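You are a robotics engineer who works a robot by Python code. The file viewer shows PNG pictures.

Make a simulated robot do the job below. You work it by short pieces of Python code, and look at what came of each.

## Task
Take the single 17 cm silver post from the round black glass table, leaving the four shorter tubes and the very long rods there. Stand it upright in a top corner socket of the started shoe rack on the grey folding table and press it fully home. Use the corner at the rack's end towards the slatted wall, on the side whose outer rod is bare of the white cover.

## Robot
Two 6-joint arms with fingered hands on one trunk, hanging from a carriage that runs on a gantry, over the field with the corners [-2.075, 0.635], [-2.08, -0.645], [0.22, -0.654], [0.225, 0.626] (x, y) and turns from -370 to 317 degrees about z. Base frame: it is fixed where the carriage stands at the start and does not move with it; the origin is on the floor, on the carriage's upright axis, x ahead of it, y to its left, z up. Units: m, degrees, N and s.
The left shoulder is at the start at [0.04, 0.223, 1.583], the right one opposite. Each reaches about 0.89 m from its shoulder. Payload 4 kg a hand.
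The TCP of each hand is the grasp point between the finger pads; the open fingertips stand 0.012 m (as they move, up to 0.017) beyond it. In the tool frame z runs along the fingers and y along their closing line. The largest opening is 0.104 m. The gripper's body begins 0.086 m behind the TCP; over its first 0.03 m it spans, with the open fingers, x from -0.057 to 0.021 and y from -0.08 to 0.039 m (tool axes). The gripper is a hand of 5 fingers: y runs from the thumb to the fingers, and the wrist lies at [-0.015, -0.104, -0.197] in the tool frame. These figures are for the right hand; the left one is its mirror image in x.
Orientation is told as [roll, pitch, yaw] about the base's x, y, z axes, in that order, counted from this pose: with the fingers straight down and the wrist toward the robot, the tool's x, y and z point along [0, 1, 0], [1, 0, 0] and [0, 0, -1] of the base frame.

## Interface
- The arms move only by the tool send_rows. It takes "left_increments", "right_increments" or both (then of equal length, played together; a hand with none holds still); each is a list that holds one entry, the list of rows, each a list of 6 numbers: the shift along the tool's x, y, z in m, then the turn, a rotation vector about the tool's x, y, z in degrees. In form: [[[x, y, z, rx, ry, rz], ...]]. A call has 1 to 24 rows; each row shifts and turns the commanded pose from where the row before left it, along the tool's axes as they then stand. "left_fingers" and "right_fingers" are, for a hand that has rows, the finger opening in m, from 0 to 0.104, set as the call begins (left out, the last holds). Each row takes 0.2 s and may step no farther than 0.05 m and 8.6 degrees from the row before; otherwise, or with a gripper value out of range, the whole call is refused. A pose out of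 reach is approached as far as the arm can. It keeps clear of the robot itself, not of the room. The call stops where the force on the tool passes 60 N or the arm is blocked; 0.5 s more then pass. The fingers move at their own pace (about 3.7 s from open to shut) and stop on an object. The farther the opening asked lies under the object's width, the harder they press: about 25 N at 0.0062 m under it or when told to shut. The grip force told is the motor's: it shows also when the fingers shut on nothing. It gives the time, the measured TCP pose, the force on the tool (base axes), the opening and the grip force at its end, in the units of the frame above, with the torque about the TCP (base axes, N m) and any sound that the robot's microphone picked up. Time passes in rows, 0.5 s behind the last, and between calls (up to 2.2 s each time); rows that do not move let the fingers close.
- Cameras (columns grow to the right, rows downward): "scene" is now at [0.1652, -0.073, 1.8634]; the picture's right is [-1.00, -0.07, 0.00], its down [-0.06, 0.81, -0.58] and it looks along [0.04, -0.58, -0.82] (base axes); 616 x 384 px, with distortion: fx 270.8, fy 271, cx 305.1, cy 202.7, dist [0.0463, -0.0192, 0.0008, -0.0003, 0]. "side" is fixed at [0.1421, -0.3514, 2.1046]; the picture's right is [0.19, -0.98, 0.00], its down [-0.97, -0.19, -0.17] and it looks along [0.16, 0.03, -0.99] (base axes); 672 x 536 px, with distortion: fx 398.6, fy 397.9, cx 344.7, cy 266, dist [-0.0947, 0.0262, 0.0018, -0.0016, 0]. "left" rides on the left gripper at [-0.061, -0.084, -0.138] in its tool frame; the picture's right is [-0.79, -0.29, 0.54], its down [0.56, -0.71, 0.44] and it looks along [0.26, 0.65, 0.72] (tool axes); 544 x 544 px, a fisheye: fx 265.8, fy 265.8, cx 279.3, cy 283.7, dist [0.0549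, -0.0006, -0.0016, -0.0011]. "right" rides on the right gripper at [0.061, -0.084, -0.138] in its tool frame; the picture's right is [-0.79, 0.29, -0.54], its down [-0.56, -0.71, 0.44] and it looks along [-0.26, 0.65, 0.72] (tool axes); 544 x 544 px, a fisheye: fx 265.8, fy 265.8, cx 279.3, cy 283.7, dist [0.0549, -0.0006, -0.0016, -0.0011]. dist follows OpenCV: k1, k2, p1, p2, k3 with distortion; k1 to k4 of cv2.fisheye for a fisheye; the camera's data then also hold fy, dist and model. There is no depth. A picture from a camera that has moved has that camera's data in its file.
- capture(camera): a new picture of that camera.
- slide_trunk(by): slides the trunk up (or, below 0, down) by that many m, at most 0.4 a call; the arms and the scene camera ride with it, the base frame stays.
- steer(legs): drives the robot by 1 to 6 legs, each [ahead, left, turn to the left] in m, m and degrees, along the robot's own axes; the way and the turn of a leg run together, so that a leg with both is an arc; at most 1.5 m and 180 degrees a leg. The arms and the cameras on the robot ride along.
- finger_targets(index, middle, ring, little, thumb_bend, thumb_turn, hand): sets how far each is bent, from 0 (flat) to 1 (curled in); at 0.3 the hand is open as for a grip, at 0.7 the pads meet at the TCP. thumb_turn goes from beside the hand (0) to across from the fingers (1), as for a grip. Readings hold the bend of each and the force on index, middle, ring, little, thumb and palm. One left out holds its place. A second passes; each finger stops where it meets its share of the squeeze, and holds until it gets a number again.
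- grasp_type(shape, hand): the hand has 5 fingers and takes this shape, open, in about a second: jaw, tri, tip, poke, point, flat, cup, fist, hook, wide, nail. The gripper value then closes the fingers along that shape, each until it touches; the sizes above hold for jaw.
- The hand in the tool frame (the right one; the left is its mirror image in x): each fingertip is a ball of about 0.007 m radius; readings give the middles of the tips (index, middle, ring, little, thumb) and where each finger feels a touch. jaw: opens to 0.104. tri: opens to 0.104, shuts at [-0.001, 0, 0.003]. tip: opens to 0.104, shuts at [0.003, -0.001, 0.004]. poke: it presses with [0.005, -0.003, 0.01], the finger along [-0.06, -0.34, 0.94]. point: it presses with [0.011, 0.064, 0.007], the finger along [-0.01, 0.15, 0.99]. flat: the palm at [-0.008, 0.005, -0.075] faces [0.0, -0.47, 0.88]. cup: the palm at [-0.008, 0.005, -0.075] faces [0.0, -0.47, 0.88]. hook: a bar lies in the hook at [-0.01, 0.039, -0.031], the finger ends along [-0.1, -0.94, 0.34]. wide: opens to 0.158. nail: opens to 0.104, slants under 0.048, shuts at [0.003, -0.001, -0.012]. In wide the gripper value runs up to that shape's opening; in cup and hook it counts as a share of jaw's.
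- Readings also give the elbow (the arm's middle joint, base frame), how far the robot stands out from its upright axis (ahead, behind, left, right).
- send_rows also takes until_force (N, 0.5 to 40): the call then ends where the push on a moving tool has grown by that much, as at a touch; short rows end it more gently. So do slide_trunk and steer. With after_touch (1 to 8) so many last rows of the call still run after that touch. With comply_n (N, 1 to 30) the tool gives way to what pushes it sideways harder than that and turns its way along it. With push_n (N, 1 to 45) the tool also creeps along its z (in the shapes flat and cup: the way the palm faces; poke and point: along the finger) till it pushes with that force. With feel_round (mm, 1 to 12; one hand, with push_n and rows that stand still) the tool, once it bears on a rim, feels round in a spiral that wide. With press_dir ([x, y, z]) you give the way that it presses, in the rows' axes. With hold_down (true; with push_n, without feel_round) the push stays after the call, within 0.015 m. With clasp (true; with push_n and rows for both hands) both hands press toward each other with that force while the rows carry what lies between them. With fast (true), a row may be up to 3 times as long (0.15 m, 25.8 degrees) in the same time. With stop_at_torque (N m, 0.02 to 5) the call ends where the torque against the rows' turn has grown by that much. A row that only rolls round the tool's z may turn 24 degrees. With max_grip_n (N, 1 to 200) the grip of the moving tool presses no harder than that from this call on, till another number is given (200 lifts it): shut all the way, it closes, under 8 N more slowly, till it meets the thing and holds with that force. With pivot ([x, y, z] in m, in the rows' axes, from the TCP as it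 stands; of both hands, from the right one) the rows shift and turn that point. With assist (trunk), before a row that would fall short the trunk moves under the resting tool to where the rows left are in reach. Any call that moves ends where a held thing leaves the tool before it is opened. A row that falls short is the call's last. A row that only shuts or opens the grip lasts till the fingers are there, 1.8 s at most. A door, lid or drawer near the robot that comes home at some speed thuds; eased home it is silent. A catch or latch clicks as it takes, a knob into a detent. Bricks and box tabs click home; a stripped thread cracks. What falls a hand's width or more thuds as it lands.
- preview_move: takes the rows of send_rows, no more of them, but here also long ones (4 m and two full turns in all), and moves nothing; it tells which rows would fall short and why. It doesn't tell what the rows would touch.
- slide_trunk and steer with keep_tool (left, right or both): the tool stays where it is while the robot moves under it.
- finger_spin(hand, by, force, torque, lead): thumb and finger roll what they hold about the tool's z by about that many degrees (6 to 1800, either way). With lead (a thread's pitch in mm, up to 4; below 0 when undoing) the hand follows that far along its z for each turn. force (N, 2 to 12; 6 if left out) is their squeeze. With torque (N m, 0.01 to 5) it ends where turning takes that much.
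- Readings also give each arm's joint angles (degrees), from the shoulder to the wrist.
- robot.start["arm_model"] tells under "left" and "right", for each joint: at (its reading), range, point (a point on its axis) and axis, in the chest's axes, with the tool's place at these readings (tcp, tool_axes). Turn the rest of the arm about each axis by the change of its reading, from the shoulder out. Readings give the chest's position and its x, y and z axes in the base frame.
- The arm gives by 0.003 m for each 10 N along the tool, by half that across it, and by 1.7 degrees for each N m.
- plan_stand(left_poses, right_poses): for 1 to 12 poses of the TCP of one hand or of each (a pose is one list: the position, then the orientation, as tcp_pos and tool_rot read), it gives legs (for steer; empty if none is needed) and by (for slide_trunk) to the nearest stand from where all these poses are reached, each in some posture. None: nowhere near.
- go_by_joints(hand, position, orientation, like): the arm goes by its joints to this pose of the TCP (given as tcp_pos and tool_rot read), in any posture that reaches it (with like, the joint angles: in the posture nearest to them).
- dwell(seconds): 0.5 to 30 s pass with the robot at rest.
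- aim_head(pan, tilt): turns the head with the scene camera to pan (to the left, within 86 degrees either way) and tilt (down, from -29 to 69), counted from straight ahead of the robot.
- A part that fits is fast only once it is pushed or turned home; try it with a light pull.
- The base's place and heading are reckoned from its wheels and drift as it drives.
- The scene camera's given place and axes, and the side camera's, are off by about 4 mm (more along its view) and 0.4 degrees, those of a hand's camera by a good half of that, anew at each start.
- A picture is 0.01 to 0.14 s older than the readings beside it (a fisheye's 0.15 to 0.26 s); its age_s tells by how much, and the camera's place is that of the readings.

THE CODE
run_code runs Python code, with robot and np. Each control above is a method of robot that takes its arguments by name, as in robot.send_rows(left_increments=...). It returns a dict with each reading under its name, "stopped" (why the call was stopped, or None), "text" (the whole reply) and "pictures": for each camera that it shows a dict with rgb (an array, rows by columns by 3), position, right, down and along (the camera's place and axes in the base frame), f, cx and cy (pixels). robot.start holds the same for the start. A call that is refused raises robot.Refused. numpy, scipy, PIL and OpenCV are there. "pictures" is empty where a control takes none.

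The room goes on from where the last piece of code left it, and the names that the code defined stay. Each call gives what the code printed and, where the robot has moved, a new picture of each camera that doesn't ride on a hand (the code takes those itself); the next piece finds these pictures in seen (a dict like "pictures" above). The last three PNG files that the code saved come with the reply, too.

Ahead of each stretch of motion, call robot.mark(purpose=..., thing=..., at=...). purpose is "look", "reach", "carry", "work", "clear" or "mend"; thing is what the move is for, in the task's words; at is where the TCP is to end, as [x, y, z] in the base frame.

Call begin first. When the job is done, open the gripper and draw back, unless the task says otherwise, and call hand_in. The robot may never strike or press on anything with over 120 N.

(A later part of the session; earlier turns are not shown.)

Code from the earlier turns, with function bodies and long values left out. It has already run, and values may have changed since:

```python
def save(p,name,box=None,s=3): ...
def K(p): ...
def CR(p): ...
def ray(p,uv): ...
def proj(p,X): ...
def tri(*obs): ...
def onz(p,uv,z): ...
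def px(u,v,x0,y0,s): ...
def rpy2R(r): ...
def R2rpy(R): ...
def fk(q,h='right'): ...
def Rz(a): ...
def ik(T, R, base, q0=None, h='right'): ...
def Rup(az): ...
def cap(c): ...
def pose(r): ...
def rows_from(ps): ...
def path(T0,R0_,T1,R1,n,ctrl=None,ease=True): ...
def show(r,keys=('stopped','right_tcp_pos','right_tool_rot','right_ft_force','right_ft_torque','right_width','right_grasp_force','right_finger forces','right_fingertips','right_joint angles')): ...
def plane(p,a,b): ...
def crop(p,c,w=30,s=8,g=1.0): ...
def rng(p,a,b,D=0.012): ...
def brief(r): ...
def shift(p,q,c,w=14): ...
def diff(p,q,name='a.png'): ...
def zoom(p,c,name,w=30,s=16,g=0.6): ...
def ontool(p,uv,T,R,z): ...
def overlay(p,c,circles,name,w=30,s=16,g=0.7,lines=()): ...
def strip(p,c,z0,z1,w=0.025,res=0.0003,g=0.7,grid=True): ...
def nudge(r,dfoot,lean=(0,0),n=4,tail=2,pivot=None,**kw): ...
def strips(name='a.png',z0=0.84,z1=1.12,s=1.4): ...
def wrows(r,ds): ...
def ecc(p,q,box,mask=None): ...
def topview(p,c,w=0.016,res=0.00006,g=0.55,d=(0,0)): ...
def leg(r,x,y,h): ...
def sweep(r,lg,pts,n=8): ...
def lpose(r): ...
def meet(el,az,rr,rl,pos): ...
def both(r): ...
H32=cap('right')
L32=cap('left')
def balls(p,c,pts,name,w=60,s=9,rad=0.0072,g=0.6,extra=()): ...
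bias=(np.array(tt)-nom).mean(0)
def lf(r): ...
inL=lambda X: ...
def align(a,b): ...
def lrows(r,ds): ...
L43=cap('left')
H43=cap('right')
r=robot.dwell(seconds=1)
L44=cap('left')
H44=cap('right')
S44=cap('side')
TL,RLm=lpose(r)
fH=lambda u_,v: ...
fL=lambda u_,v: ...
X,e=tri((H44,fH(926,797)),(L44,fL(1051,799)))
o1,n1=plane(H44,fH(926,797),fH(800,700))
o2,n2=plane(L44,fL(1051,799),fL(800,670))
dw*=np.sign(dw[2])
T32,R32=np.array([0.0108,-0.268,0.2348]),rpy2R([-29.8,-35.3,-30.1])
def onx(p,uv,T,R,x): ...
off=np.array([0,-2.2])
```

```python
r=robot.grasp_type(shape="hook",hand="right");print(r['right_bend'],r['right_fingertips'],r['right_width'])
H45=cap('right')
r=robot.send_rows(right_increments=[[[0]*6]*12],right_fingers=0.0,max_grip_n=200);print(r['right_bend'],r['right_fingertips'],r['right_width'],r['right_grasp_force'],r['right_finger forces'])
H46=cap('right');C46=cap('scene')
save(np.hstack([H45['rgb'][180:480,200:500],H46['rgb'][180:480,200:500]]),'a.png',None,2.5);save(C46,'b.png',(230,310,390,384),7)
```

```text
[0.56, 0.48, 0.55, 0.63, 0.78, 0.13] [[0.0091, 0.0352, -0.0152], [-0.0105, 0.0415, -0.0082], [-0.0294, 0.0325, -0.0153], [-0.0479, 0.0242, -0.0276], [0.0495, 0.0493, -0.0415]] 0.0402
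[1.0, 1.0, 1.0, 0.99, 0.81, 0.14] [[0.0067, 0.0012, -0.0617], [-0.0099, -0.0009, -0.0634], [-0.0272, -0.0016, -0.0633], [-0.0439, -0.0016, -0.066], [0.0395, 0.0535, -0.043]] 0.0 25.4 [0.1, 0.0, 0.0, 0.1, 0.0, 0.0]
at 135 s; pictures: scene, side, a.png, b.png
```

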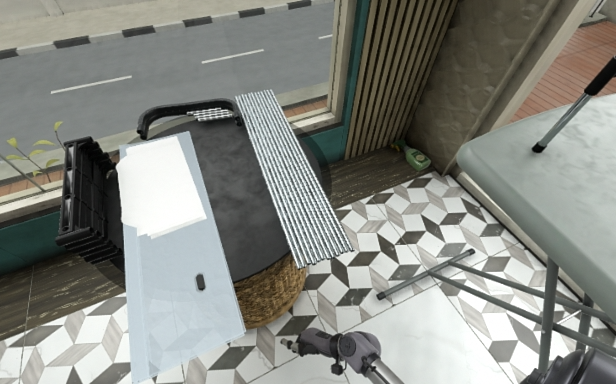

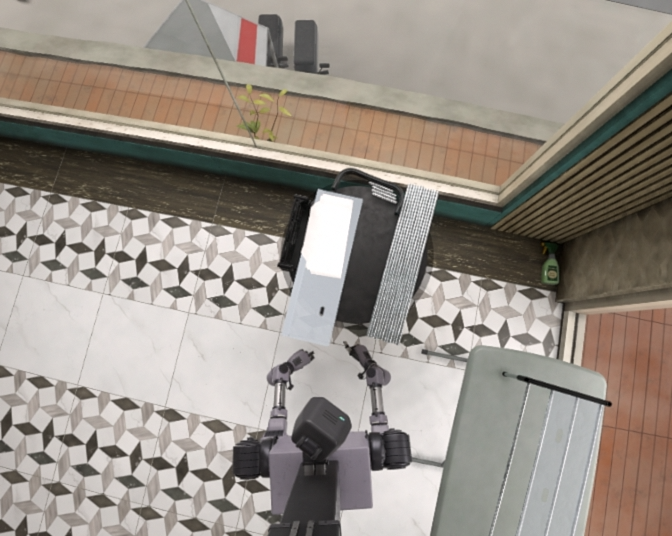

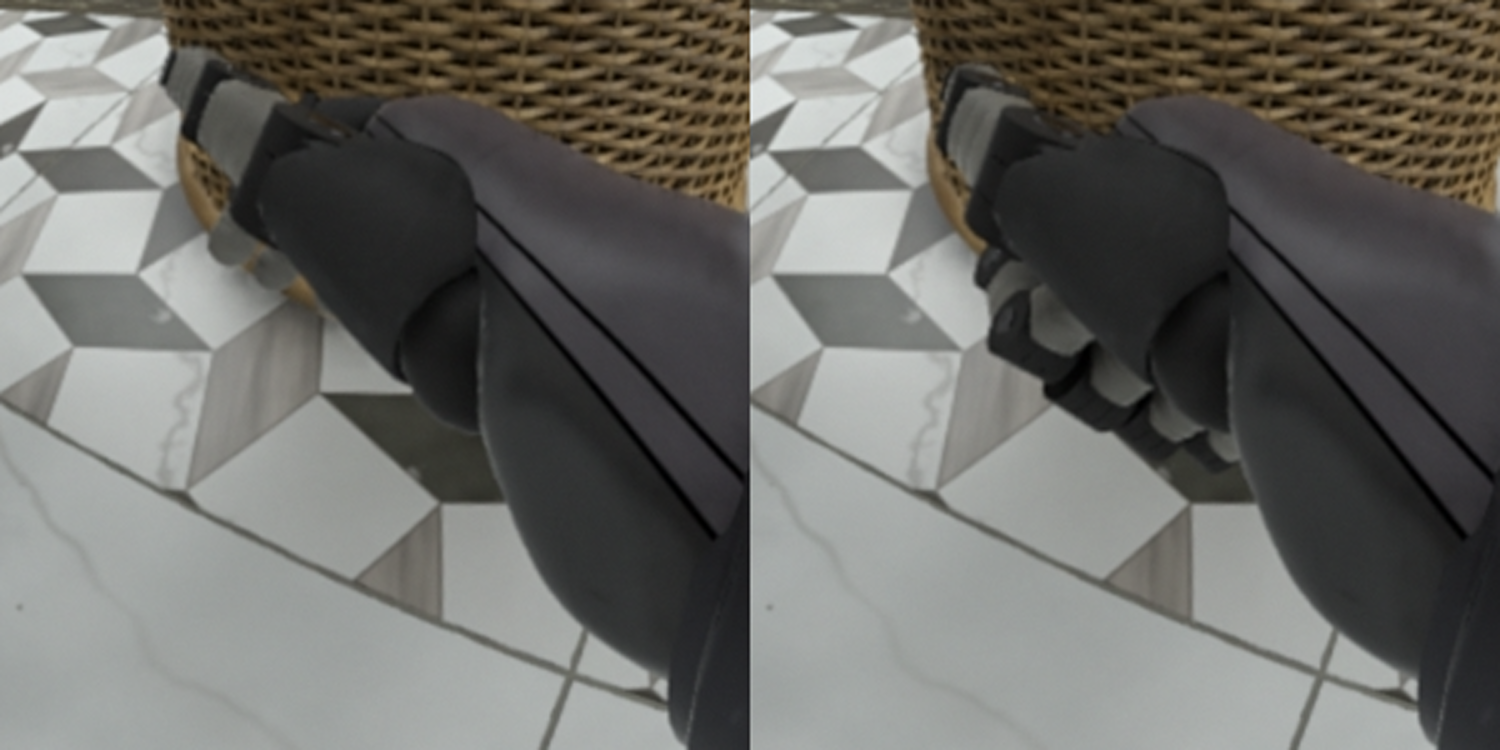

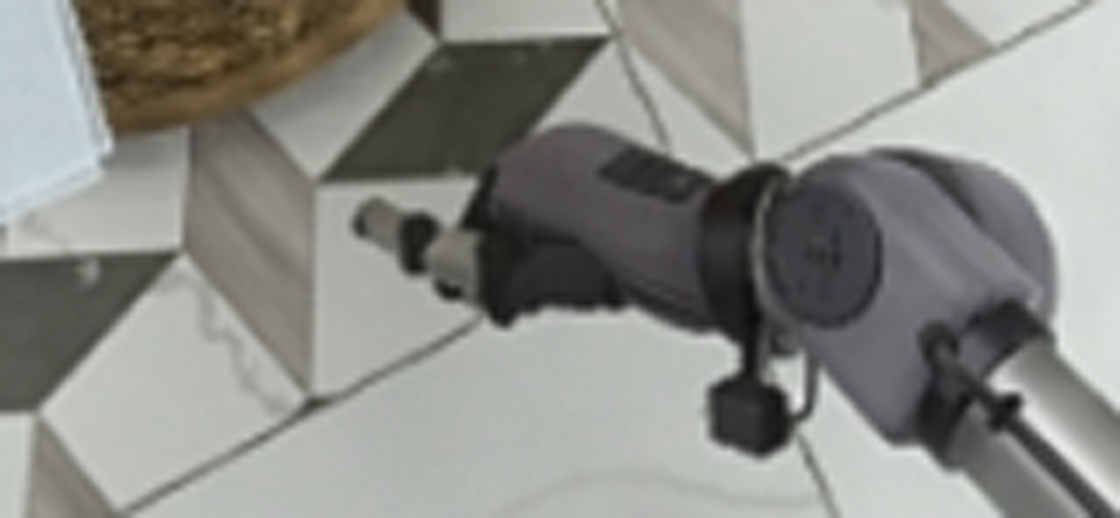

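```python
r=robot.finger_targets(index=0.5,middle=0.5,hand="left")
L47=cap('left');print(shift(L44,L47,(315,367),14))
ds=[[0.0002,-0.0003,0.0015]]*4+[[0.0005,-0.00075,0]]*9+[[0,0,0]]*3
r=robot.send_rows(left_increments=[lrows(r,ds)]);lf(r)
L48=cap('left');H48=cap('right');save(H48,'a.png',(0,230,220,430),5);save(L48,'b.png',(130,220,370,450),5)
```

```text
[1.6634 2.3904]
None []
  left_tcp_pos [-0.0136, -0.2052, 0.1059]
  left_tool_rot [1.9, -14.0, -45.7]
  left_ft_force [0.8, -0.7, 0.3]
  left_mean force [-0.14, -0.28, 0.3]
  left_bend [0.5, 0.5, 1.0, 1.0, 0.78, 1.0]
  left_grasp_force 0.1
  left_finger forces [0.0, 0.0, 0.0, 0.0, 0.0, 0.0]
  left_fingertips [[-0.0079, 0.0326, 0.0045], [0.0106, 0.0335, 0.0043], [0.0271, -0.0045, -0.0643], [0.0435, -0.0087, -0.0699], [-0.004, 0.0017, 0.0005]]
  right_finger forces [0.0, 0.0, 0.0, 0.0, 0.1, 0.0]
at 140 s; pictures: scene, side, a.png, b.png
```

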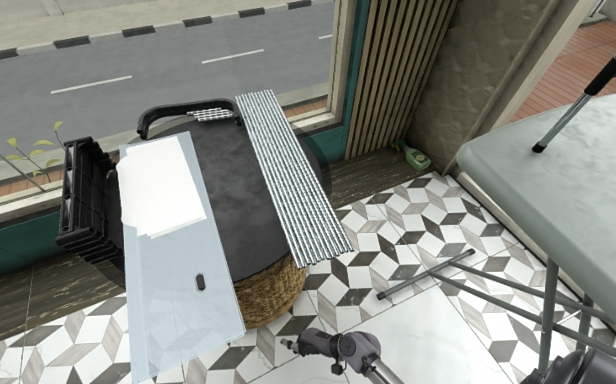

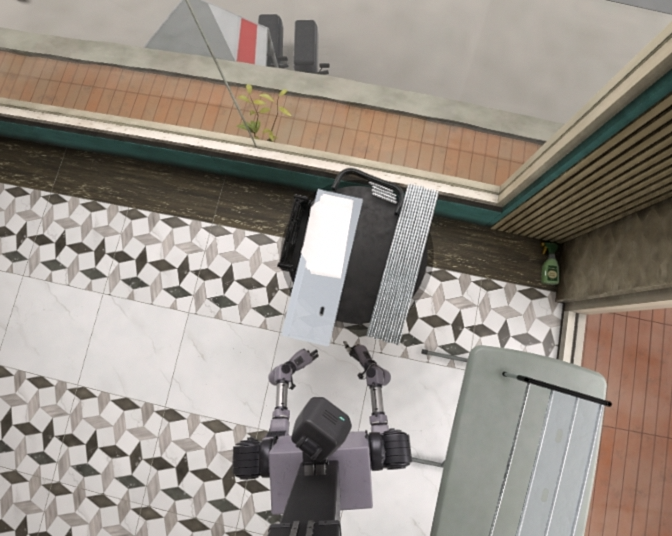

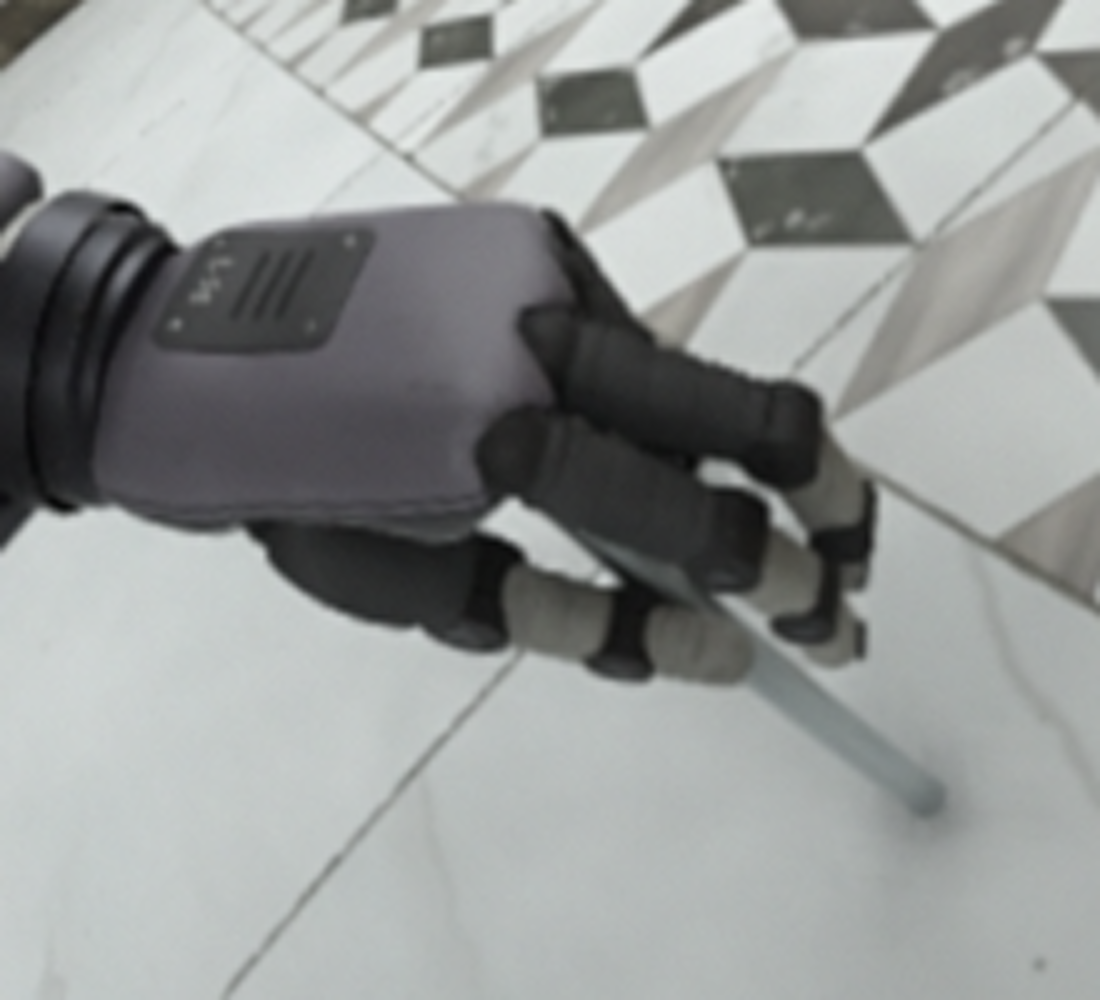

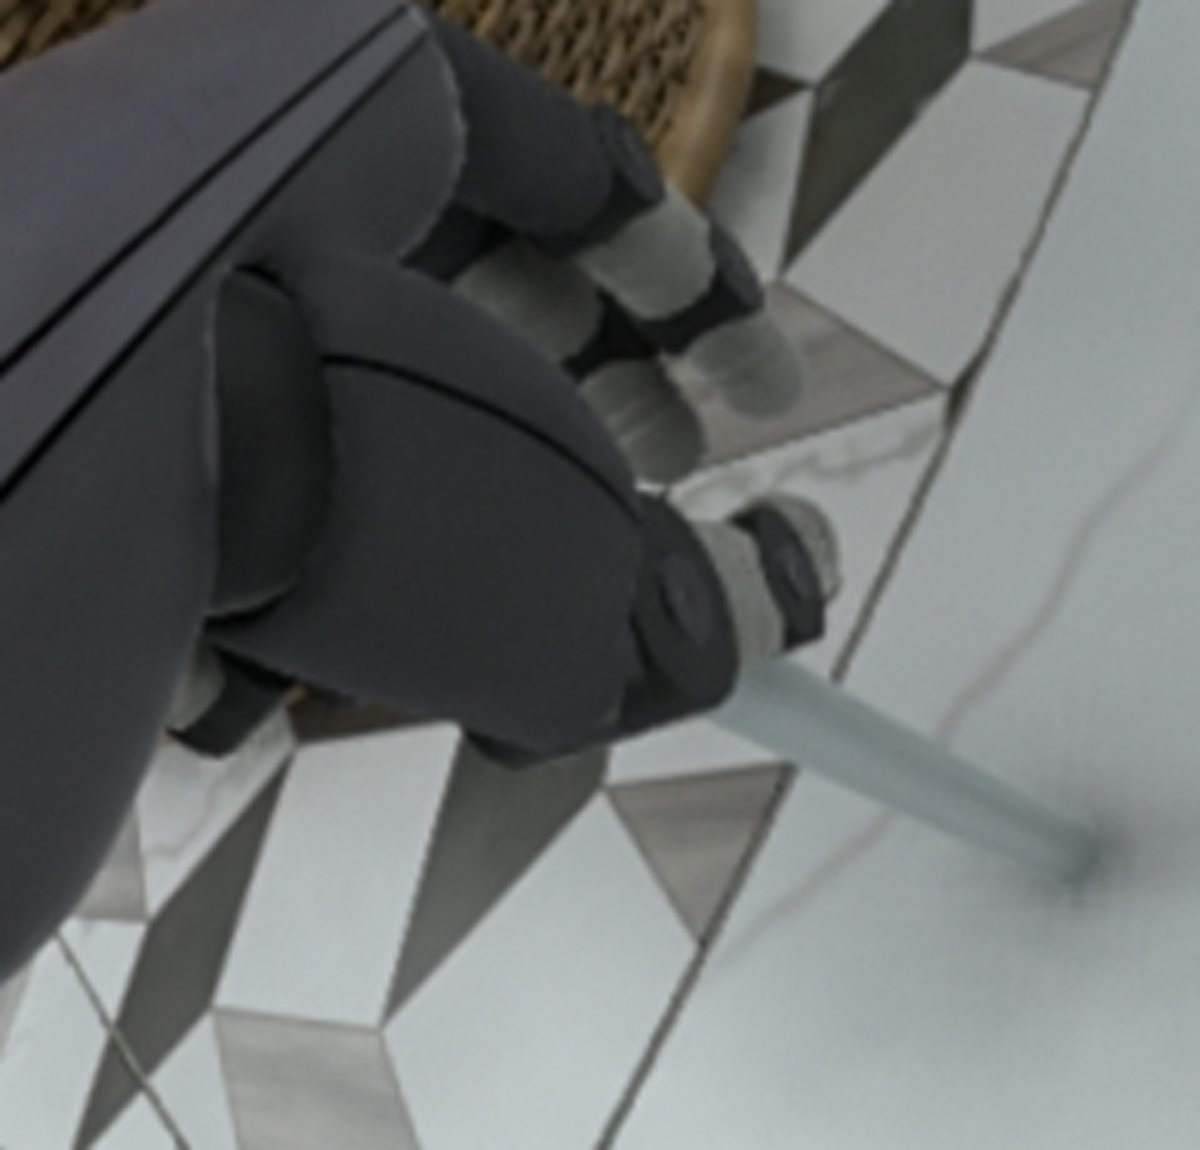

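```python
def lean(Hp,h1,h2,Lp,l1,l2):
    global TL,RLm
    TL,RLm=lpose(r)
    o1,n1=plane(Hp,fH(*h1),fH(*h2));o2,n2=plane(Lp,fL(*l1),fL(*l2))
    dw=np.cross(n1,n2);dw/=np.linalg.norm(dw);dw*=np.sign(dw[2]);X=onz(Lp,np.array(fL(*l1))+[2,0],0)
    print('up',dw,'foot',X,'tool lean',RLm.T@(dw-[0,0,1]))
    for s in (0,0.1,0.14,0.17): print(s,inL(X+s*dw),'upright',inL(X+[0,0,s]))
    return X,dw
X,dw=lean(H48,(926,797),(770,680),L48,(1070,860),(760,693))
```

```text
up [-0.0752  0.0628  0.9952] foot [-0.0051 -0.2012  0.    ] tool lean [-0.0094 -0.0957 -0.0192]
0 [ 0.0054 -0.0226  0.1037] upright [ 0.0054 -0.0226  0.1037]
0.1 [ 0.0077 -0.008   0.0048] upright [0.0086 0.0015 0.0068]
0.14 [ 0.0086 -0.0022 -0.0347] upright [ 0.0099  0.0112 -0.032 ]
0.17 [ 0.0093  0.0022 -0.0644] upright [ 0.0109  0.0185 -0.0611]
at 140 s; pictures: none, as the robot has not moved
```

```python
ds=[[0.0006,-0.00055,0]]*10+[[0,0,0]]*3
r=robot.send_rows(left_increments=[lrows(r,ds)]);print(r['left_tcp_pos'],r['left_finger forces'])
L49=cap('left');H49=cap('right');save(H49,'a.png',(0,230,220,430),5);save(L49,'b.png',(130,220,370,450),5)
```

```text
[-0.0064, -0.2114, 0.1068] [0.0, 0.1, 0.1, 0.0, 0.0, 0.0]
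at 143 s; pictures: scene, side, a.png, b.png
```

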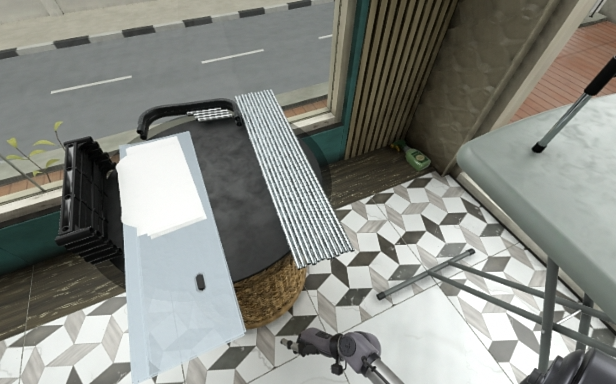

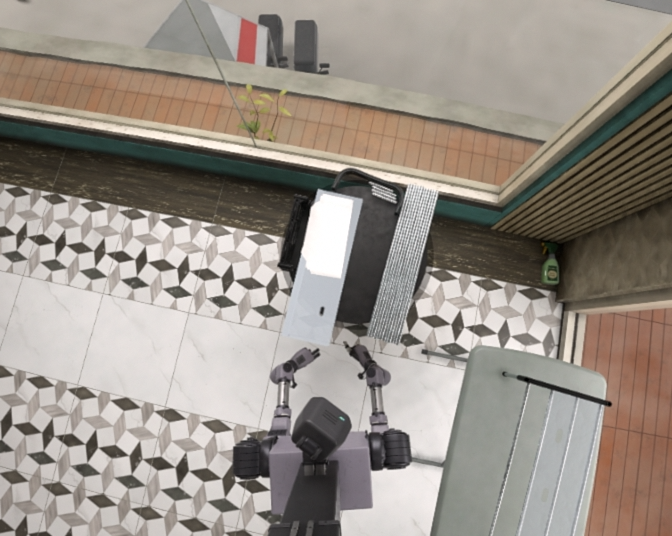

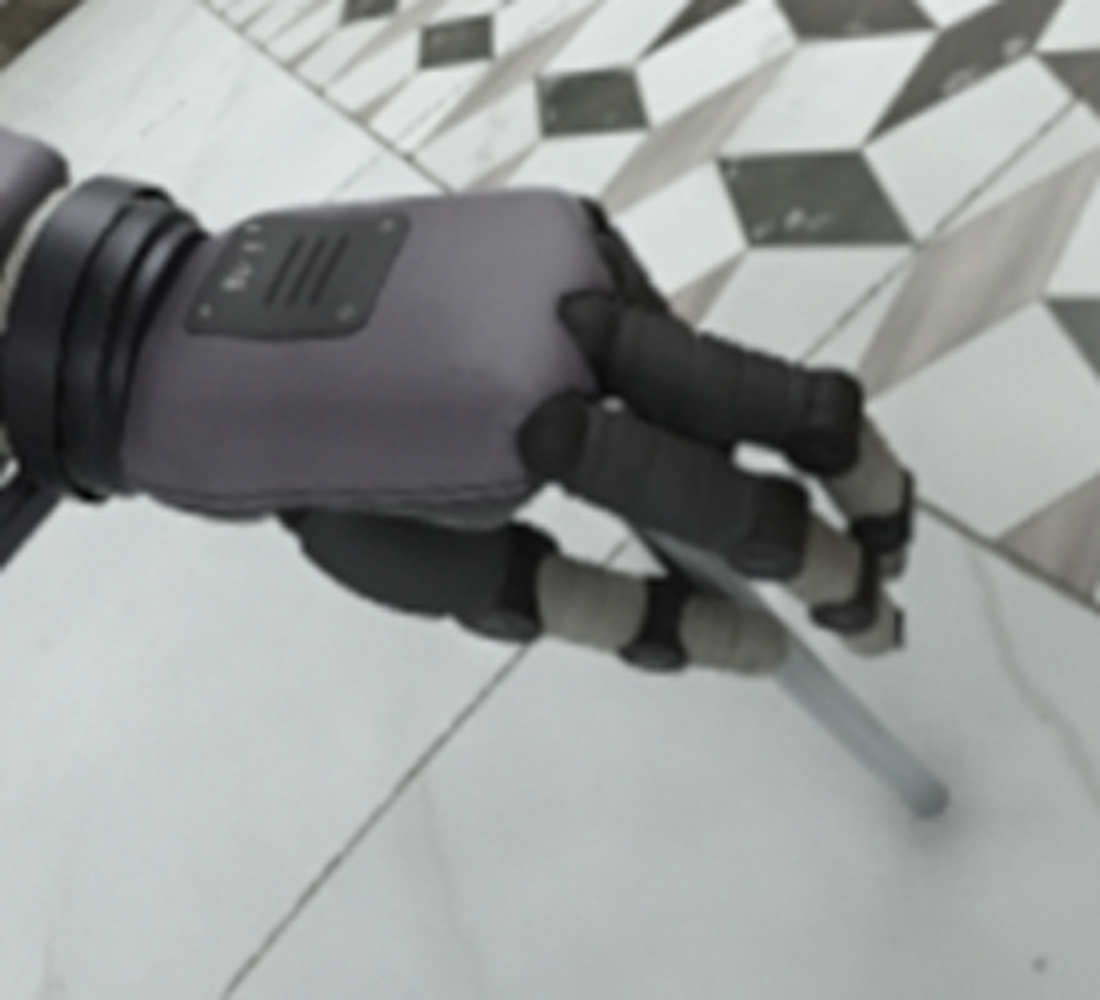

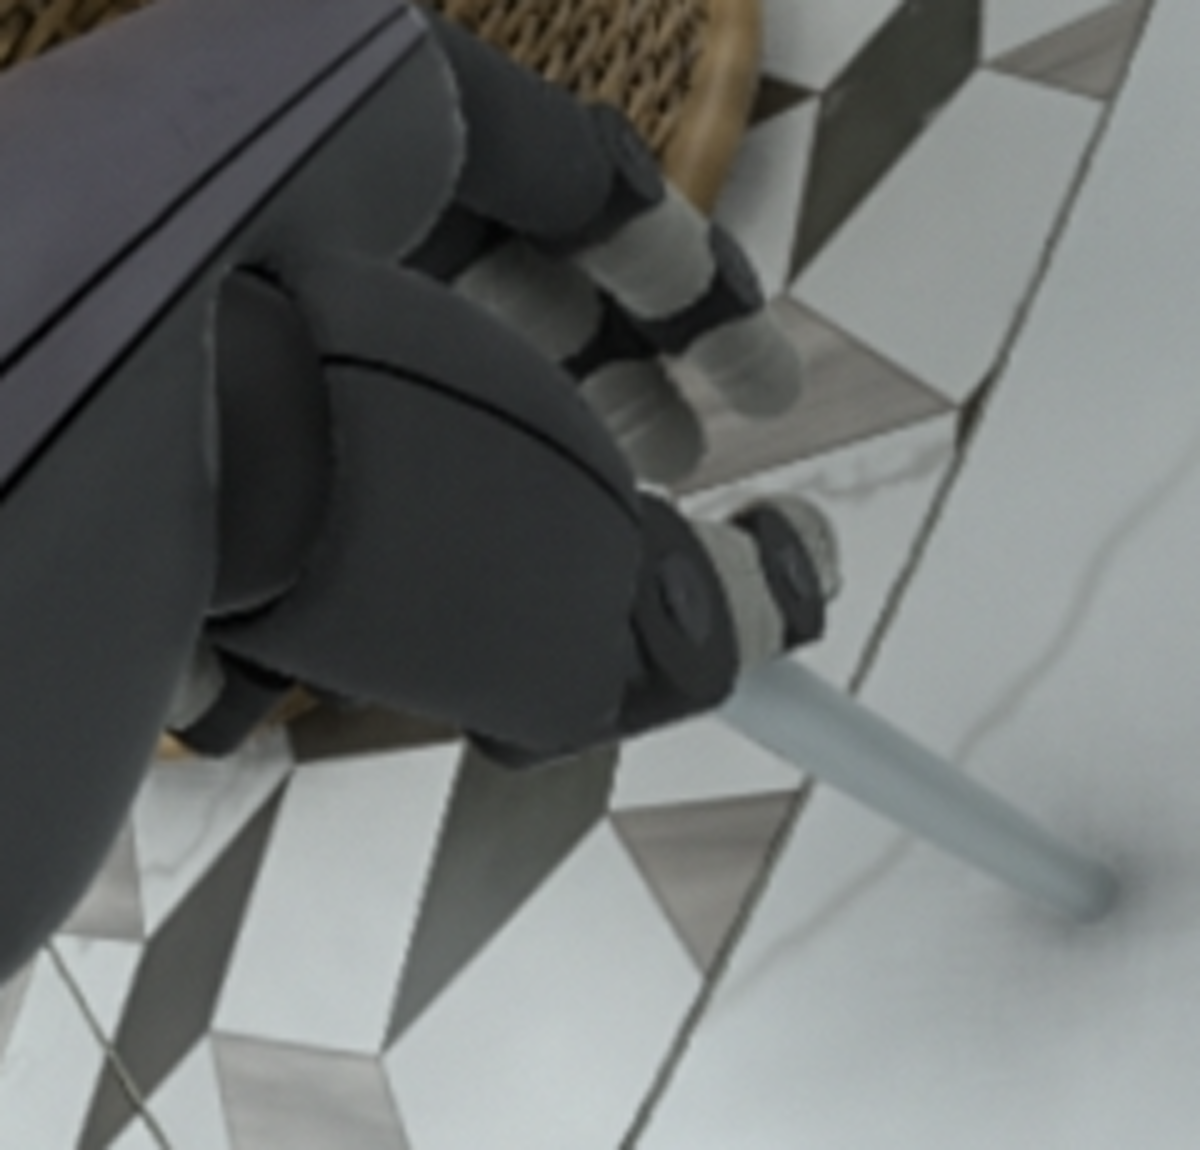

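```python
X,dw=lean(H49,(927,797),(800,668),L49,(1089,893),(770,697))
cH=onz(H49,fH(927,797),0);cL=onz(L49,fL(1089,893),0)
save(np.hstack([strip(H49,cH,-0.02,0.18)[0],strip(L49,cL,-0.02,0.18)[0]]),'a.png',None,1.6)
```

```text
up [0.0192 0.0048 0.9998] foot [-0.0048 -0.2018  0.    ] tool lean [0.017  0.0096 0.0032]
0 [ 0.0045 -0.0315  0.1024] upright [ 0.0045 -0.0315  0.1024]
0.1 [ 0.0094 -0.0063  0.0058] upright [ 0.0077 -0.0073  0.0055]
0.14 [ 0.0114  0.0038 -0.0329] upright [ 0.009   0.0024 -0.0333]
0.17 [ 0.0128  0.0113 -0.0619] upright [ 0.01    0.0097 -0.0624]
at 143 s; pictures: a.png
```

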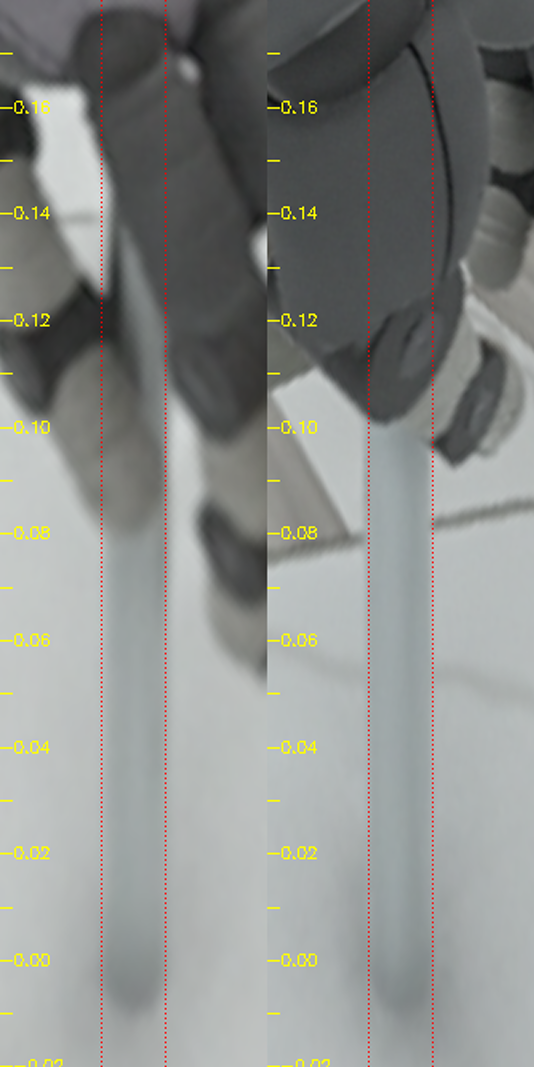

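```python
TL,RLm=lpose(r);xh=RLm[:,0].copy();xh[2]=0;xh/=np.linalg.norm(xh);yh=np.cross([0,0,-1],xh)
ds=[-0.001*yh]*3+[[0,0,0.002],[0,0,0.003]]+[[0,0,0.005]]*8+[np.array([0,0,0.0015])-0.0015*xh]*3+[[0,0,0]]
r=robot.send_rows(left_increments=[lrows(r,ds)]);print(r['left_tcp_pos'],r['left_finger forces'])
L50=cap('left');H50=cap('right');save(H50,'a.png',(0,200,220,430),5);save(L50,'b.png',(170,220,410,450),5)
```

```text
[-0.0114, -0.2126, 0.1569] [0.0, 0.1, 0.0, 0.0, 0.0, 0.0]
at 146 s; pictures: scene, side, a.png, b.png
```

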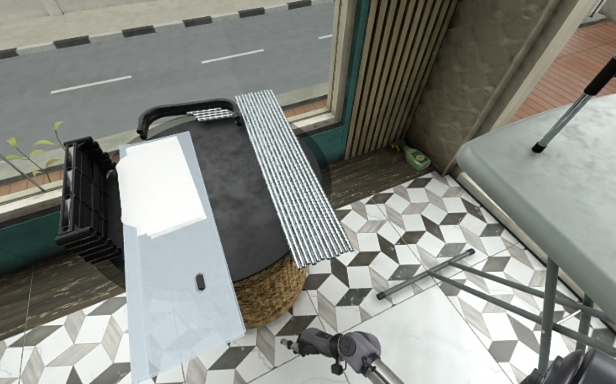

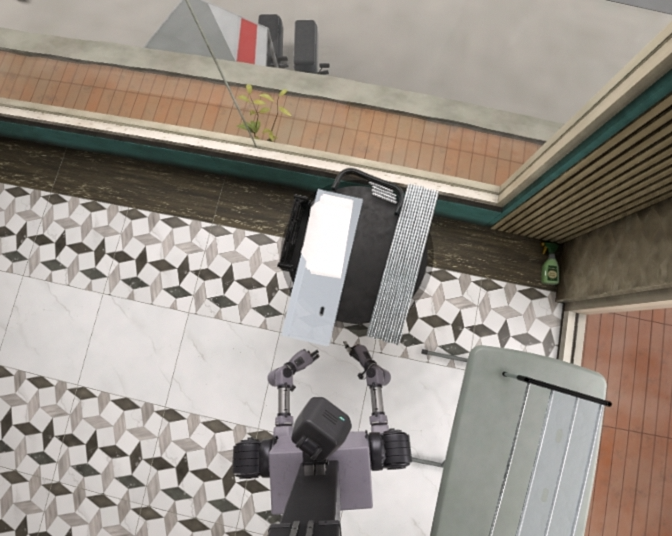

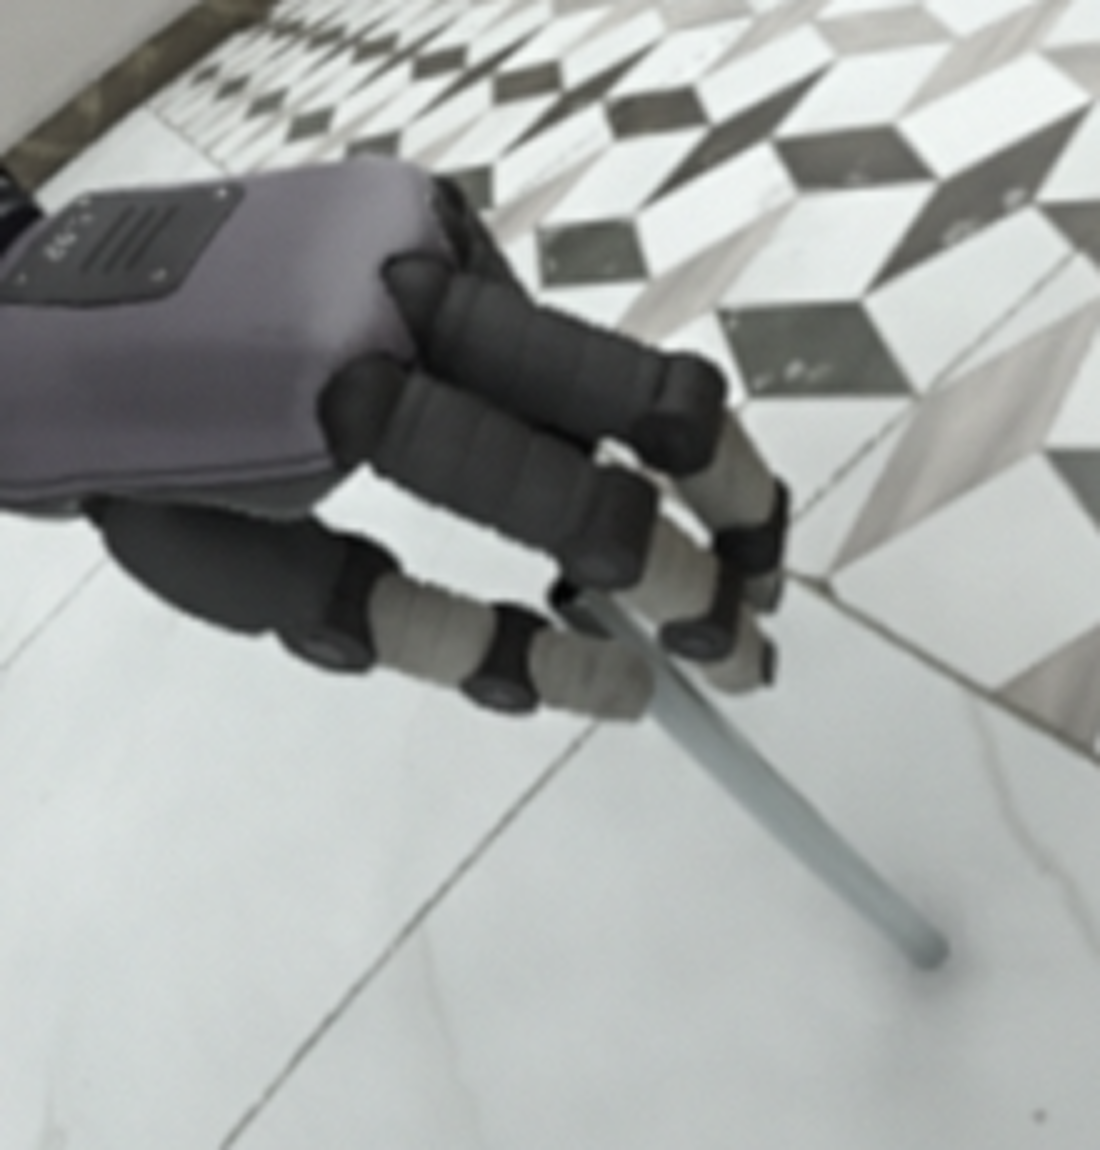

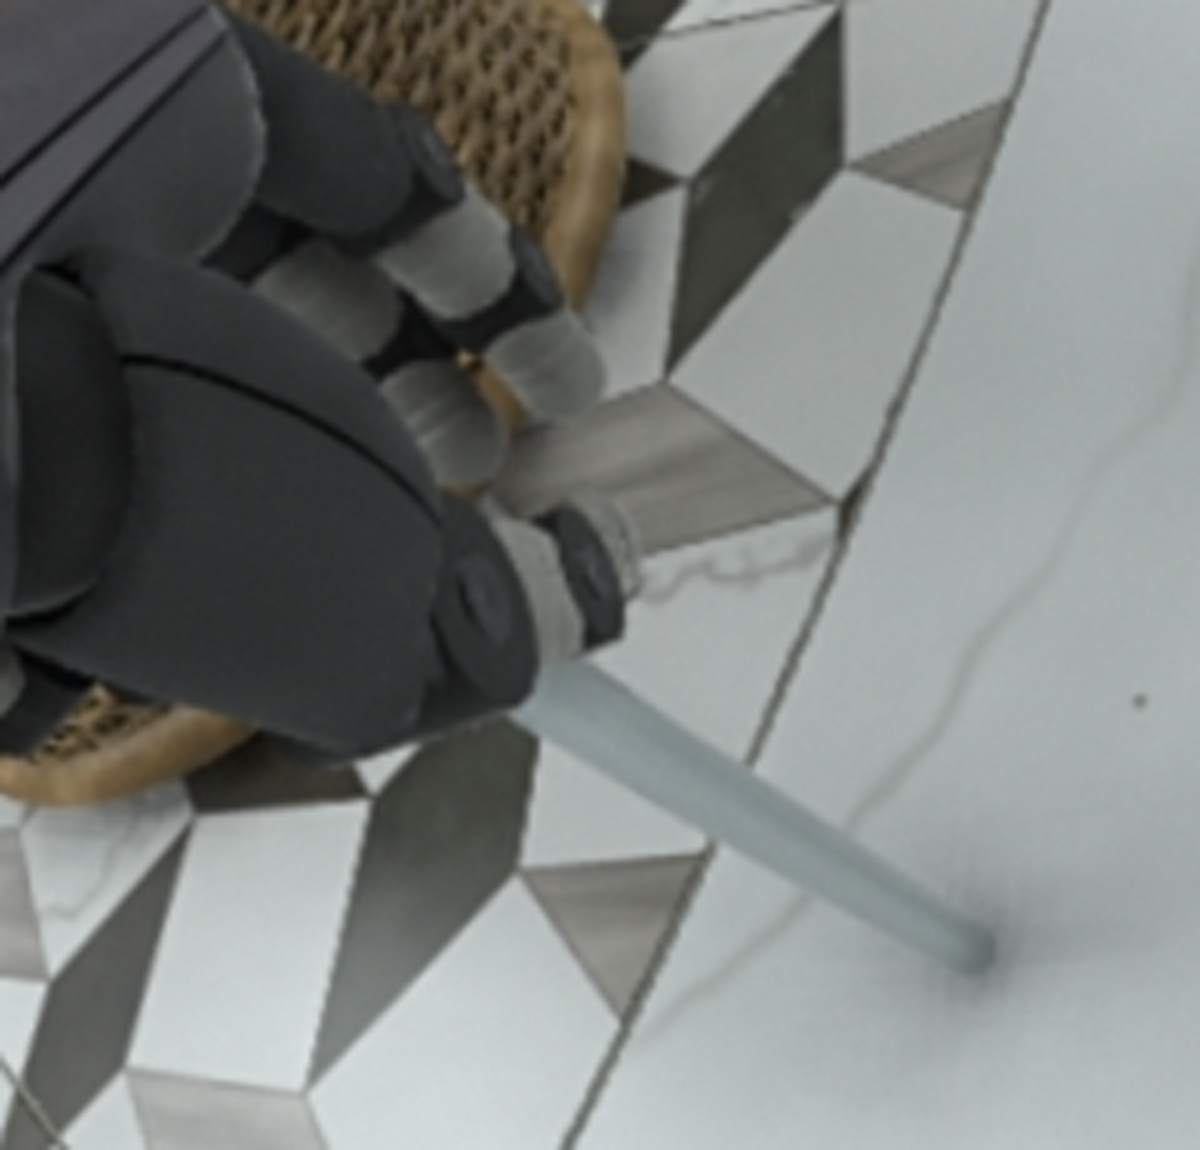

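```python
r=robot.send_rows(left_increments=[lrows(r,[-0.001*xh]*2+[[0,0,0]]*5)],left_fingers=0.044);print(r['left_fingertips'])
TL,RLm=lpose(r)
Rn=rpy2R([0,-2.5,-45.7]);PS=np.array([-0.0046,-0.2016,0.150]);Tn=PS-Rn@[0.0012,0.001,0.0037]
r=robot.send_rows(left_increments=[rows_from(path(TL,RLm,Tn,Rn,8))+[[0]*6]*2]);print(r['left_tcp_pos'],r['left_finger forces'])
L51=cap('left');H51=cap('right');TL,RLm=lpose(r)
g0=TL+RLm@[0.0012,0.001,0.0037];ex=[(np.array([g0[0],g0[1],z]),[0,0,1],0.00625,(255,0,0)) for z in (0,0.15,0.17)]
tips=[TL+RLm@r['left_fingertips'][i] for i in (0,1,4)]
print(balls(H51,(140,345),tips,'a.png',60,9,extra=ex));print(balls(L51,(300,345),tips,'b.png',70,8,extra=ex))
```

```text
[[-0.0077, 0.0287, 0.0046], [0.0088, 0.0291, 0.0036], [0.026, -0.0067, -0.0548], [0.042, -0.0103, -0.0624], [-0.0003, -0.0303, 0.0023]]
[-0.0069, -0.203, 0.1524] [0.0, 0.1, 0.0, 0.0, 0.0, 0.1]
(80, 285)
(230, 275)
at 150 s; pictures: scene, side, a.png, b.png
```

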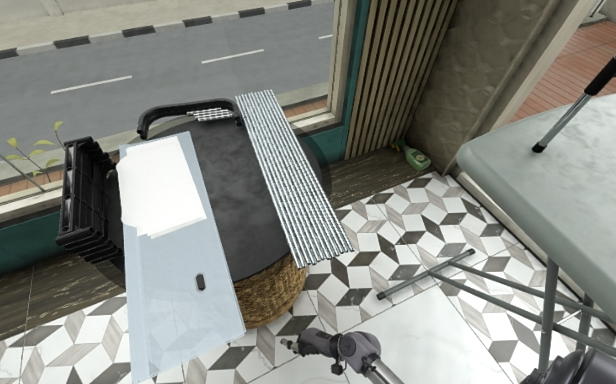

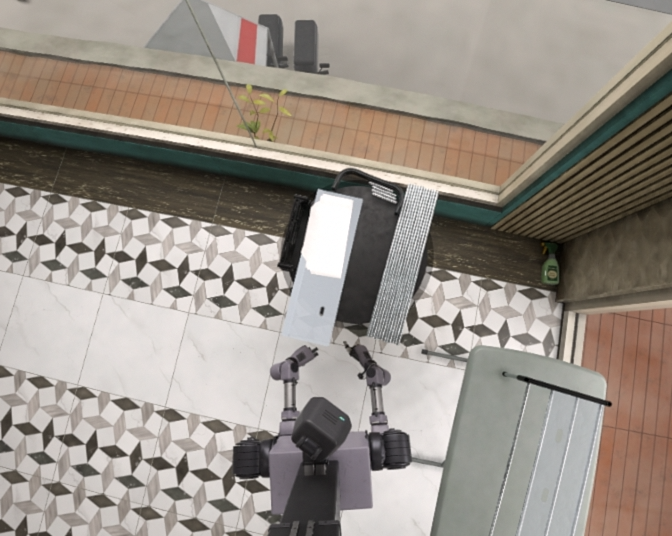

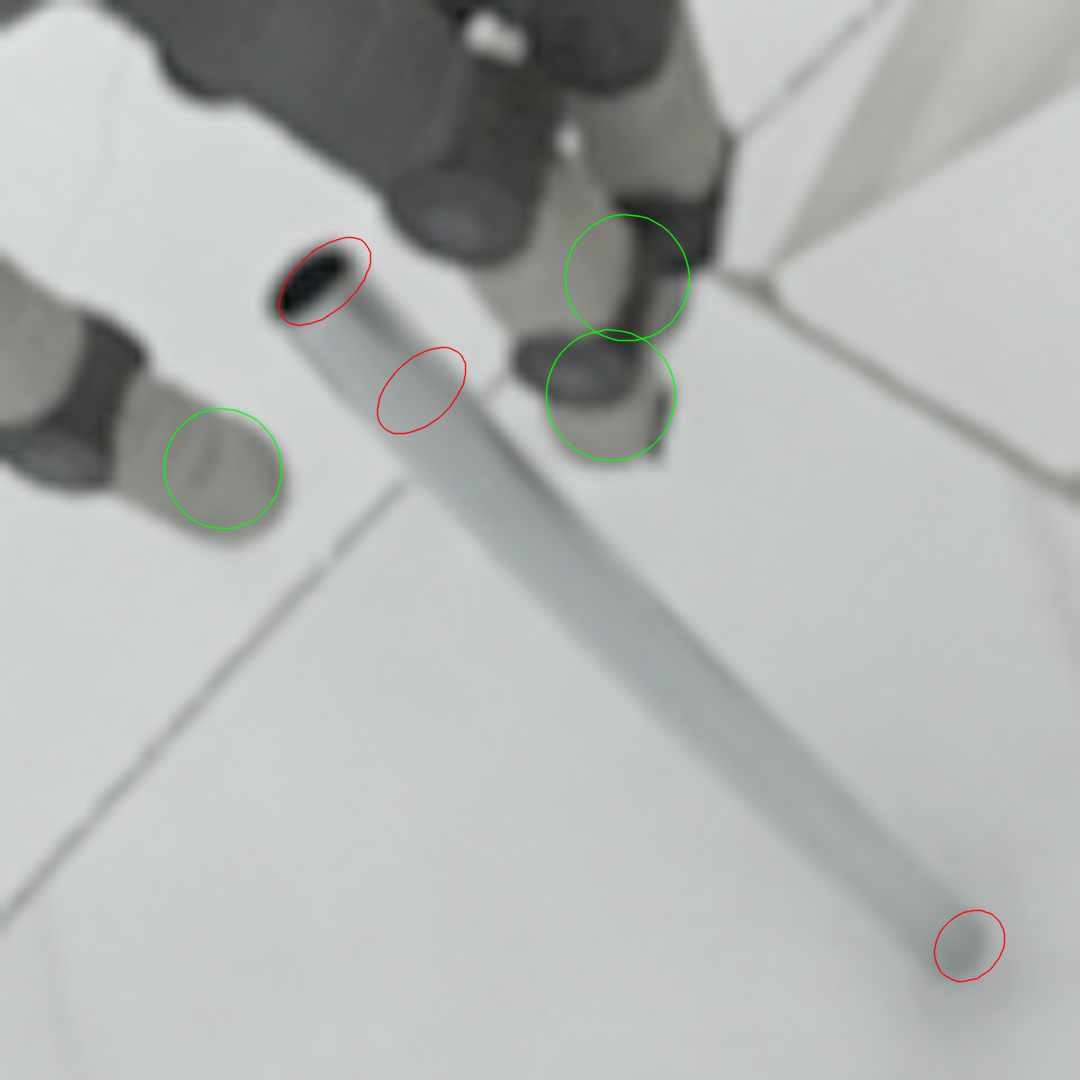

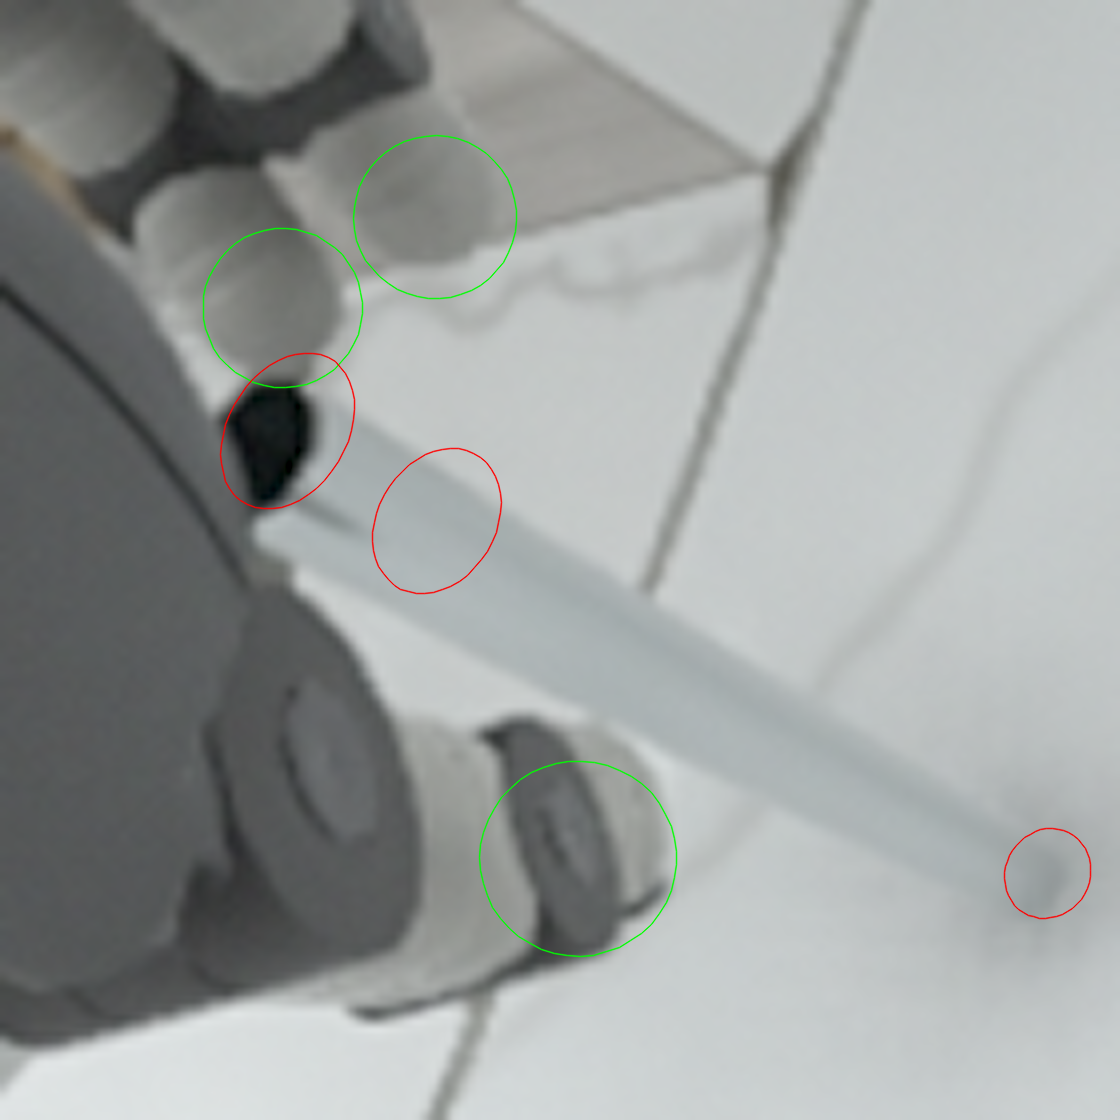

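```python
r=robot.send_rows(left_increments=[[[0]*6]*10],left_fingers=0.0,max_grip_n=6.5);lf(r)
```

```text
None []
  left_tcp_pos [-0.0069, -0.203, 0.1523]
  left_tool_rot [0.4, -4.2, -45.6]
  left_ft_force [-0.7, -1.0, 0.5]
  left_mean force [0.11, 0.09, -0.04]
  left_bend [0.71, 0.66, 1.0, 1.0, 0.69, 1.0]
  left_grasp_force 6.1
  left_finger forces [1.6, 5.5, 0.1, 0.0, 5.6, 0.0]
  left_fingertips [[-0.0054, 0.0058, 0.0029], [0.0097, 0.0125, 0.0038], [0.0265, -0.0051, -0.0649], [0.0437, -0.007, -0.0713], [-0.0008, -0.0085, 0.0032]]
  left_touch [[-0.0003, 0.0043, 0.0028], [0.0074, 0.0079, 0.0033], None, None, [0.0023, -0.0029, 0.0025]]
  right_finger forces [0.0, 0.0, 0.0, 0.0, 0.1, 0.1]
at 154 s; pictures: scene, side
```

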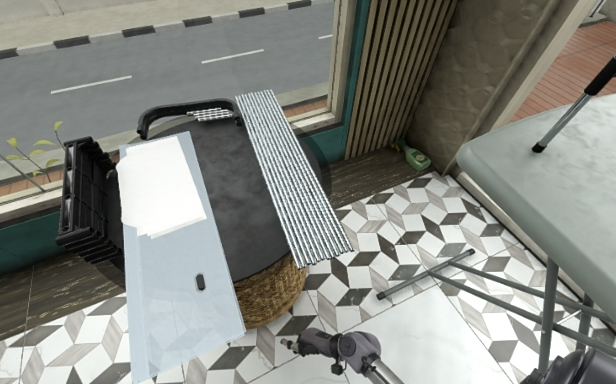

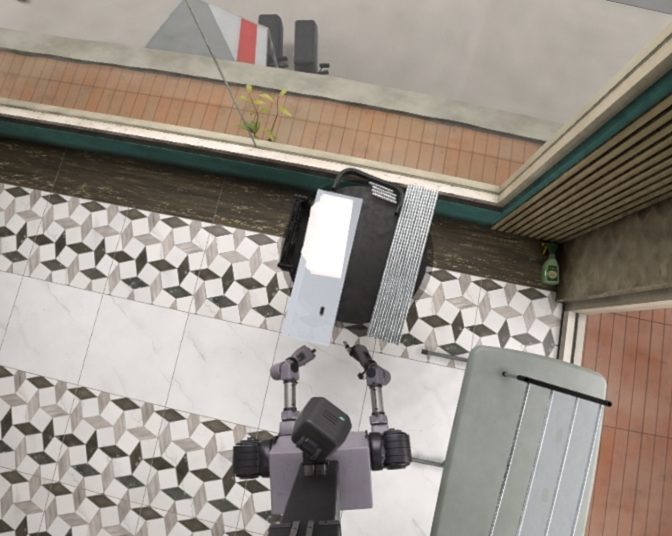

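```python
r=robot.finger_targets(index=0.66,hand="left")
r=robot.finger_targets(thumb_bend=0.645,hand="left")
r=robot.finger_targets(index=0.675,middle=0.688,hand="left");lf(r)
r=robot.finger_targets(thumb_bend=0.695,hand="left");lf(r)
```

```text
None []
  left_tcp_pos [-0.0069, -0.203, 0.1524]
  left_tool_rot [0.4, -4.2, -45.6]
  left_ft_force [0.1, 0.5, -0.3]
  left_mean force [-0.1, 0.12, 0.31]
  left_bend [0.67, 0.68, 1.0, 1.0, 0.64, 1.0]
  left_grasp_force 0.1
  left_finger forces [0.0, 0.0, 0.0, 0.0, 0.0, 0.0]
  left_fingertips [[-0.0063, 0.0101, 0.0039], [0.01, 0.0093, 0.0035], [0.0265, -0.0051, -0.0649], [0.0437, -0.007, -0.0713], [0.0001, -0.0155, 0.0032]]
  right_finger forces [0.0, 0.0, 0.0, 0.1, 0.1, 0.0]
None []
  left_tcp_pos [-0.0069, -0.203, 0.1523]
  left_tool_rot [0.4, -4.2, -45.6]
  left_ft_force [-0.2, -0.1, -0.3]
  left_mean force [0.01, -0.16, -0.18]
  left_bend [0.67, 0.66, 1.0, 1.0, 0.69, 1.0]
  left_grasp_force 3.8
  left_finger forces [0.3, 3.4, 0.1, 0.0, 3.5, 0.0]
  left_fingertips [[-0.0057, 0.0107, 0.0033], [0.0103, 0.0117, 0.0036], [0.0265, -0.0051, -0.0649], [0.0437, -0.007, -0.0713], [-0.0014, -0.008, 0.0031]]
  left_touch [None, [0.0074, 0.0081, 0.0038], None, None, [0.0004, -0.0031, 0.0036]]
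  right_finger forces [0.0, 0.0, 0.0, 0.1, 0.0, 0.0]
at 158 s; pictures: scene, side
```

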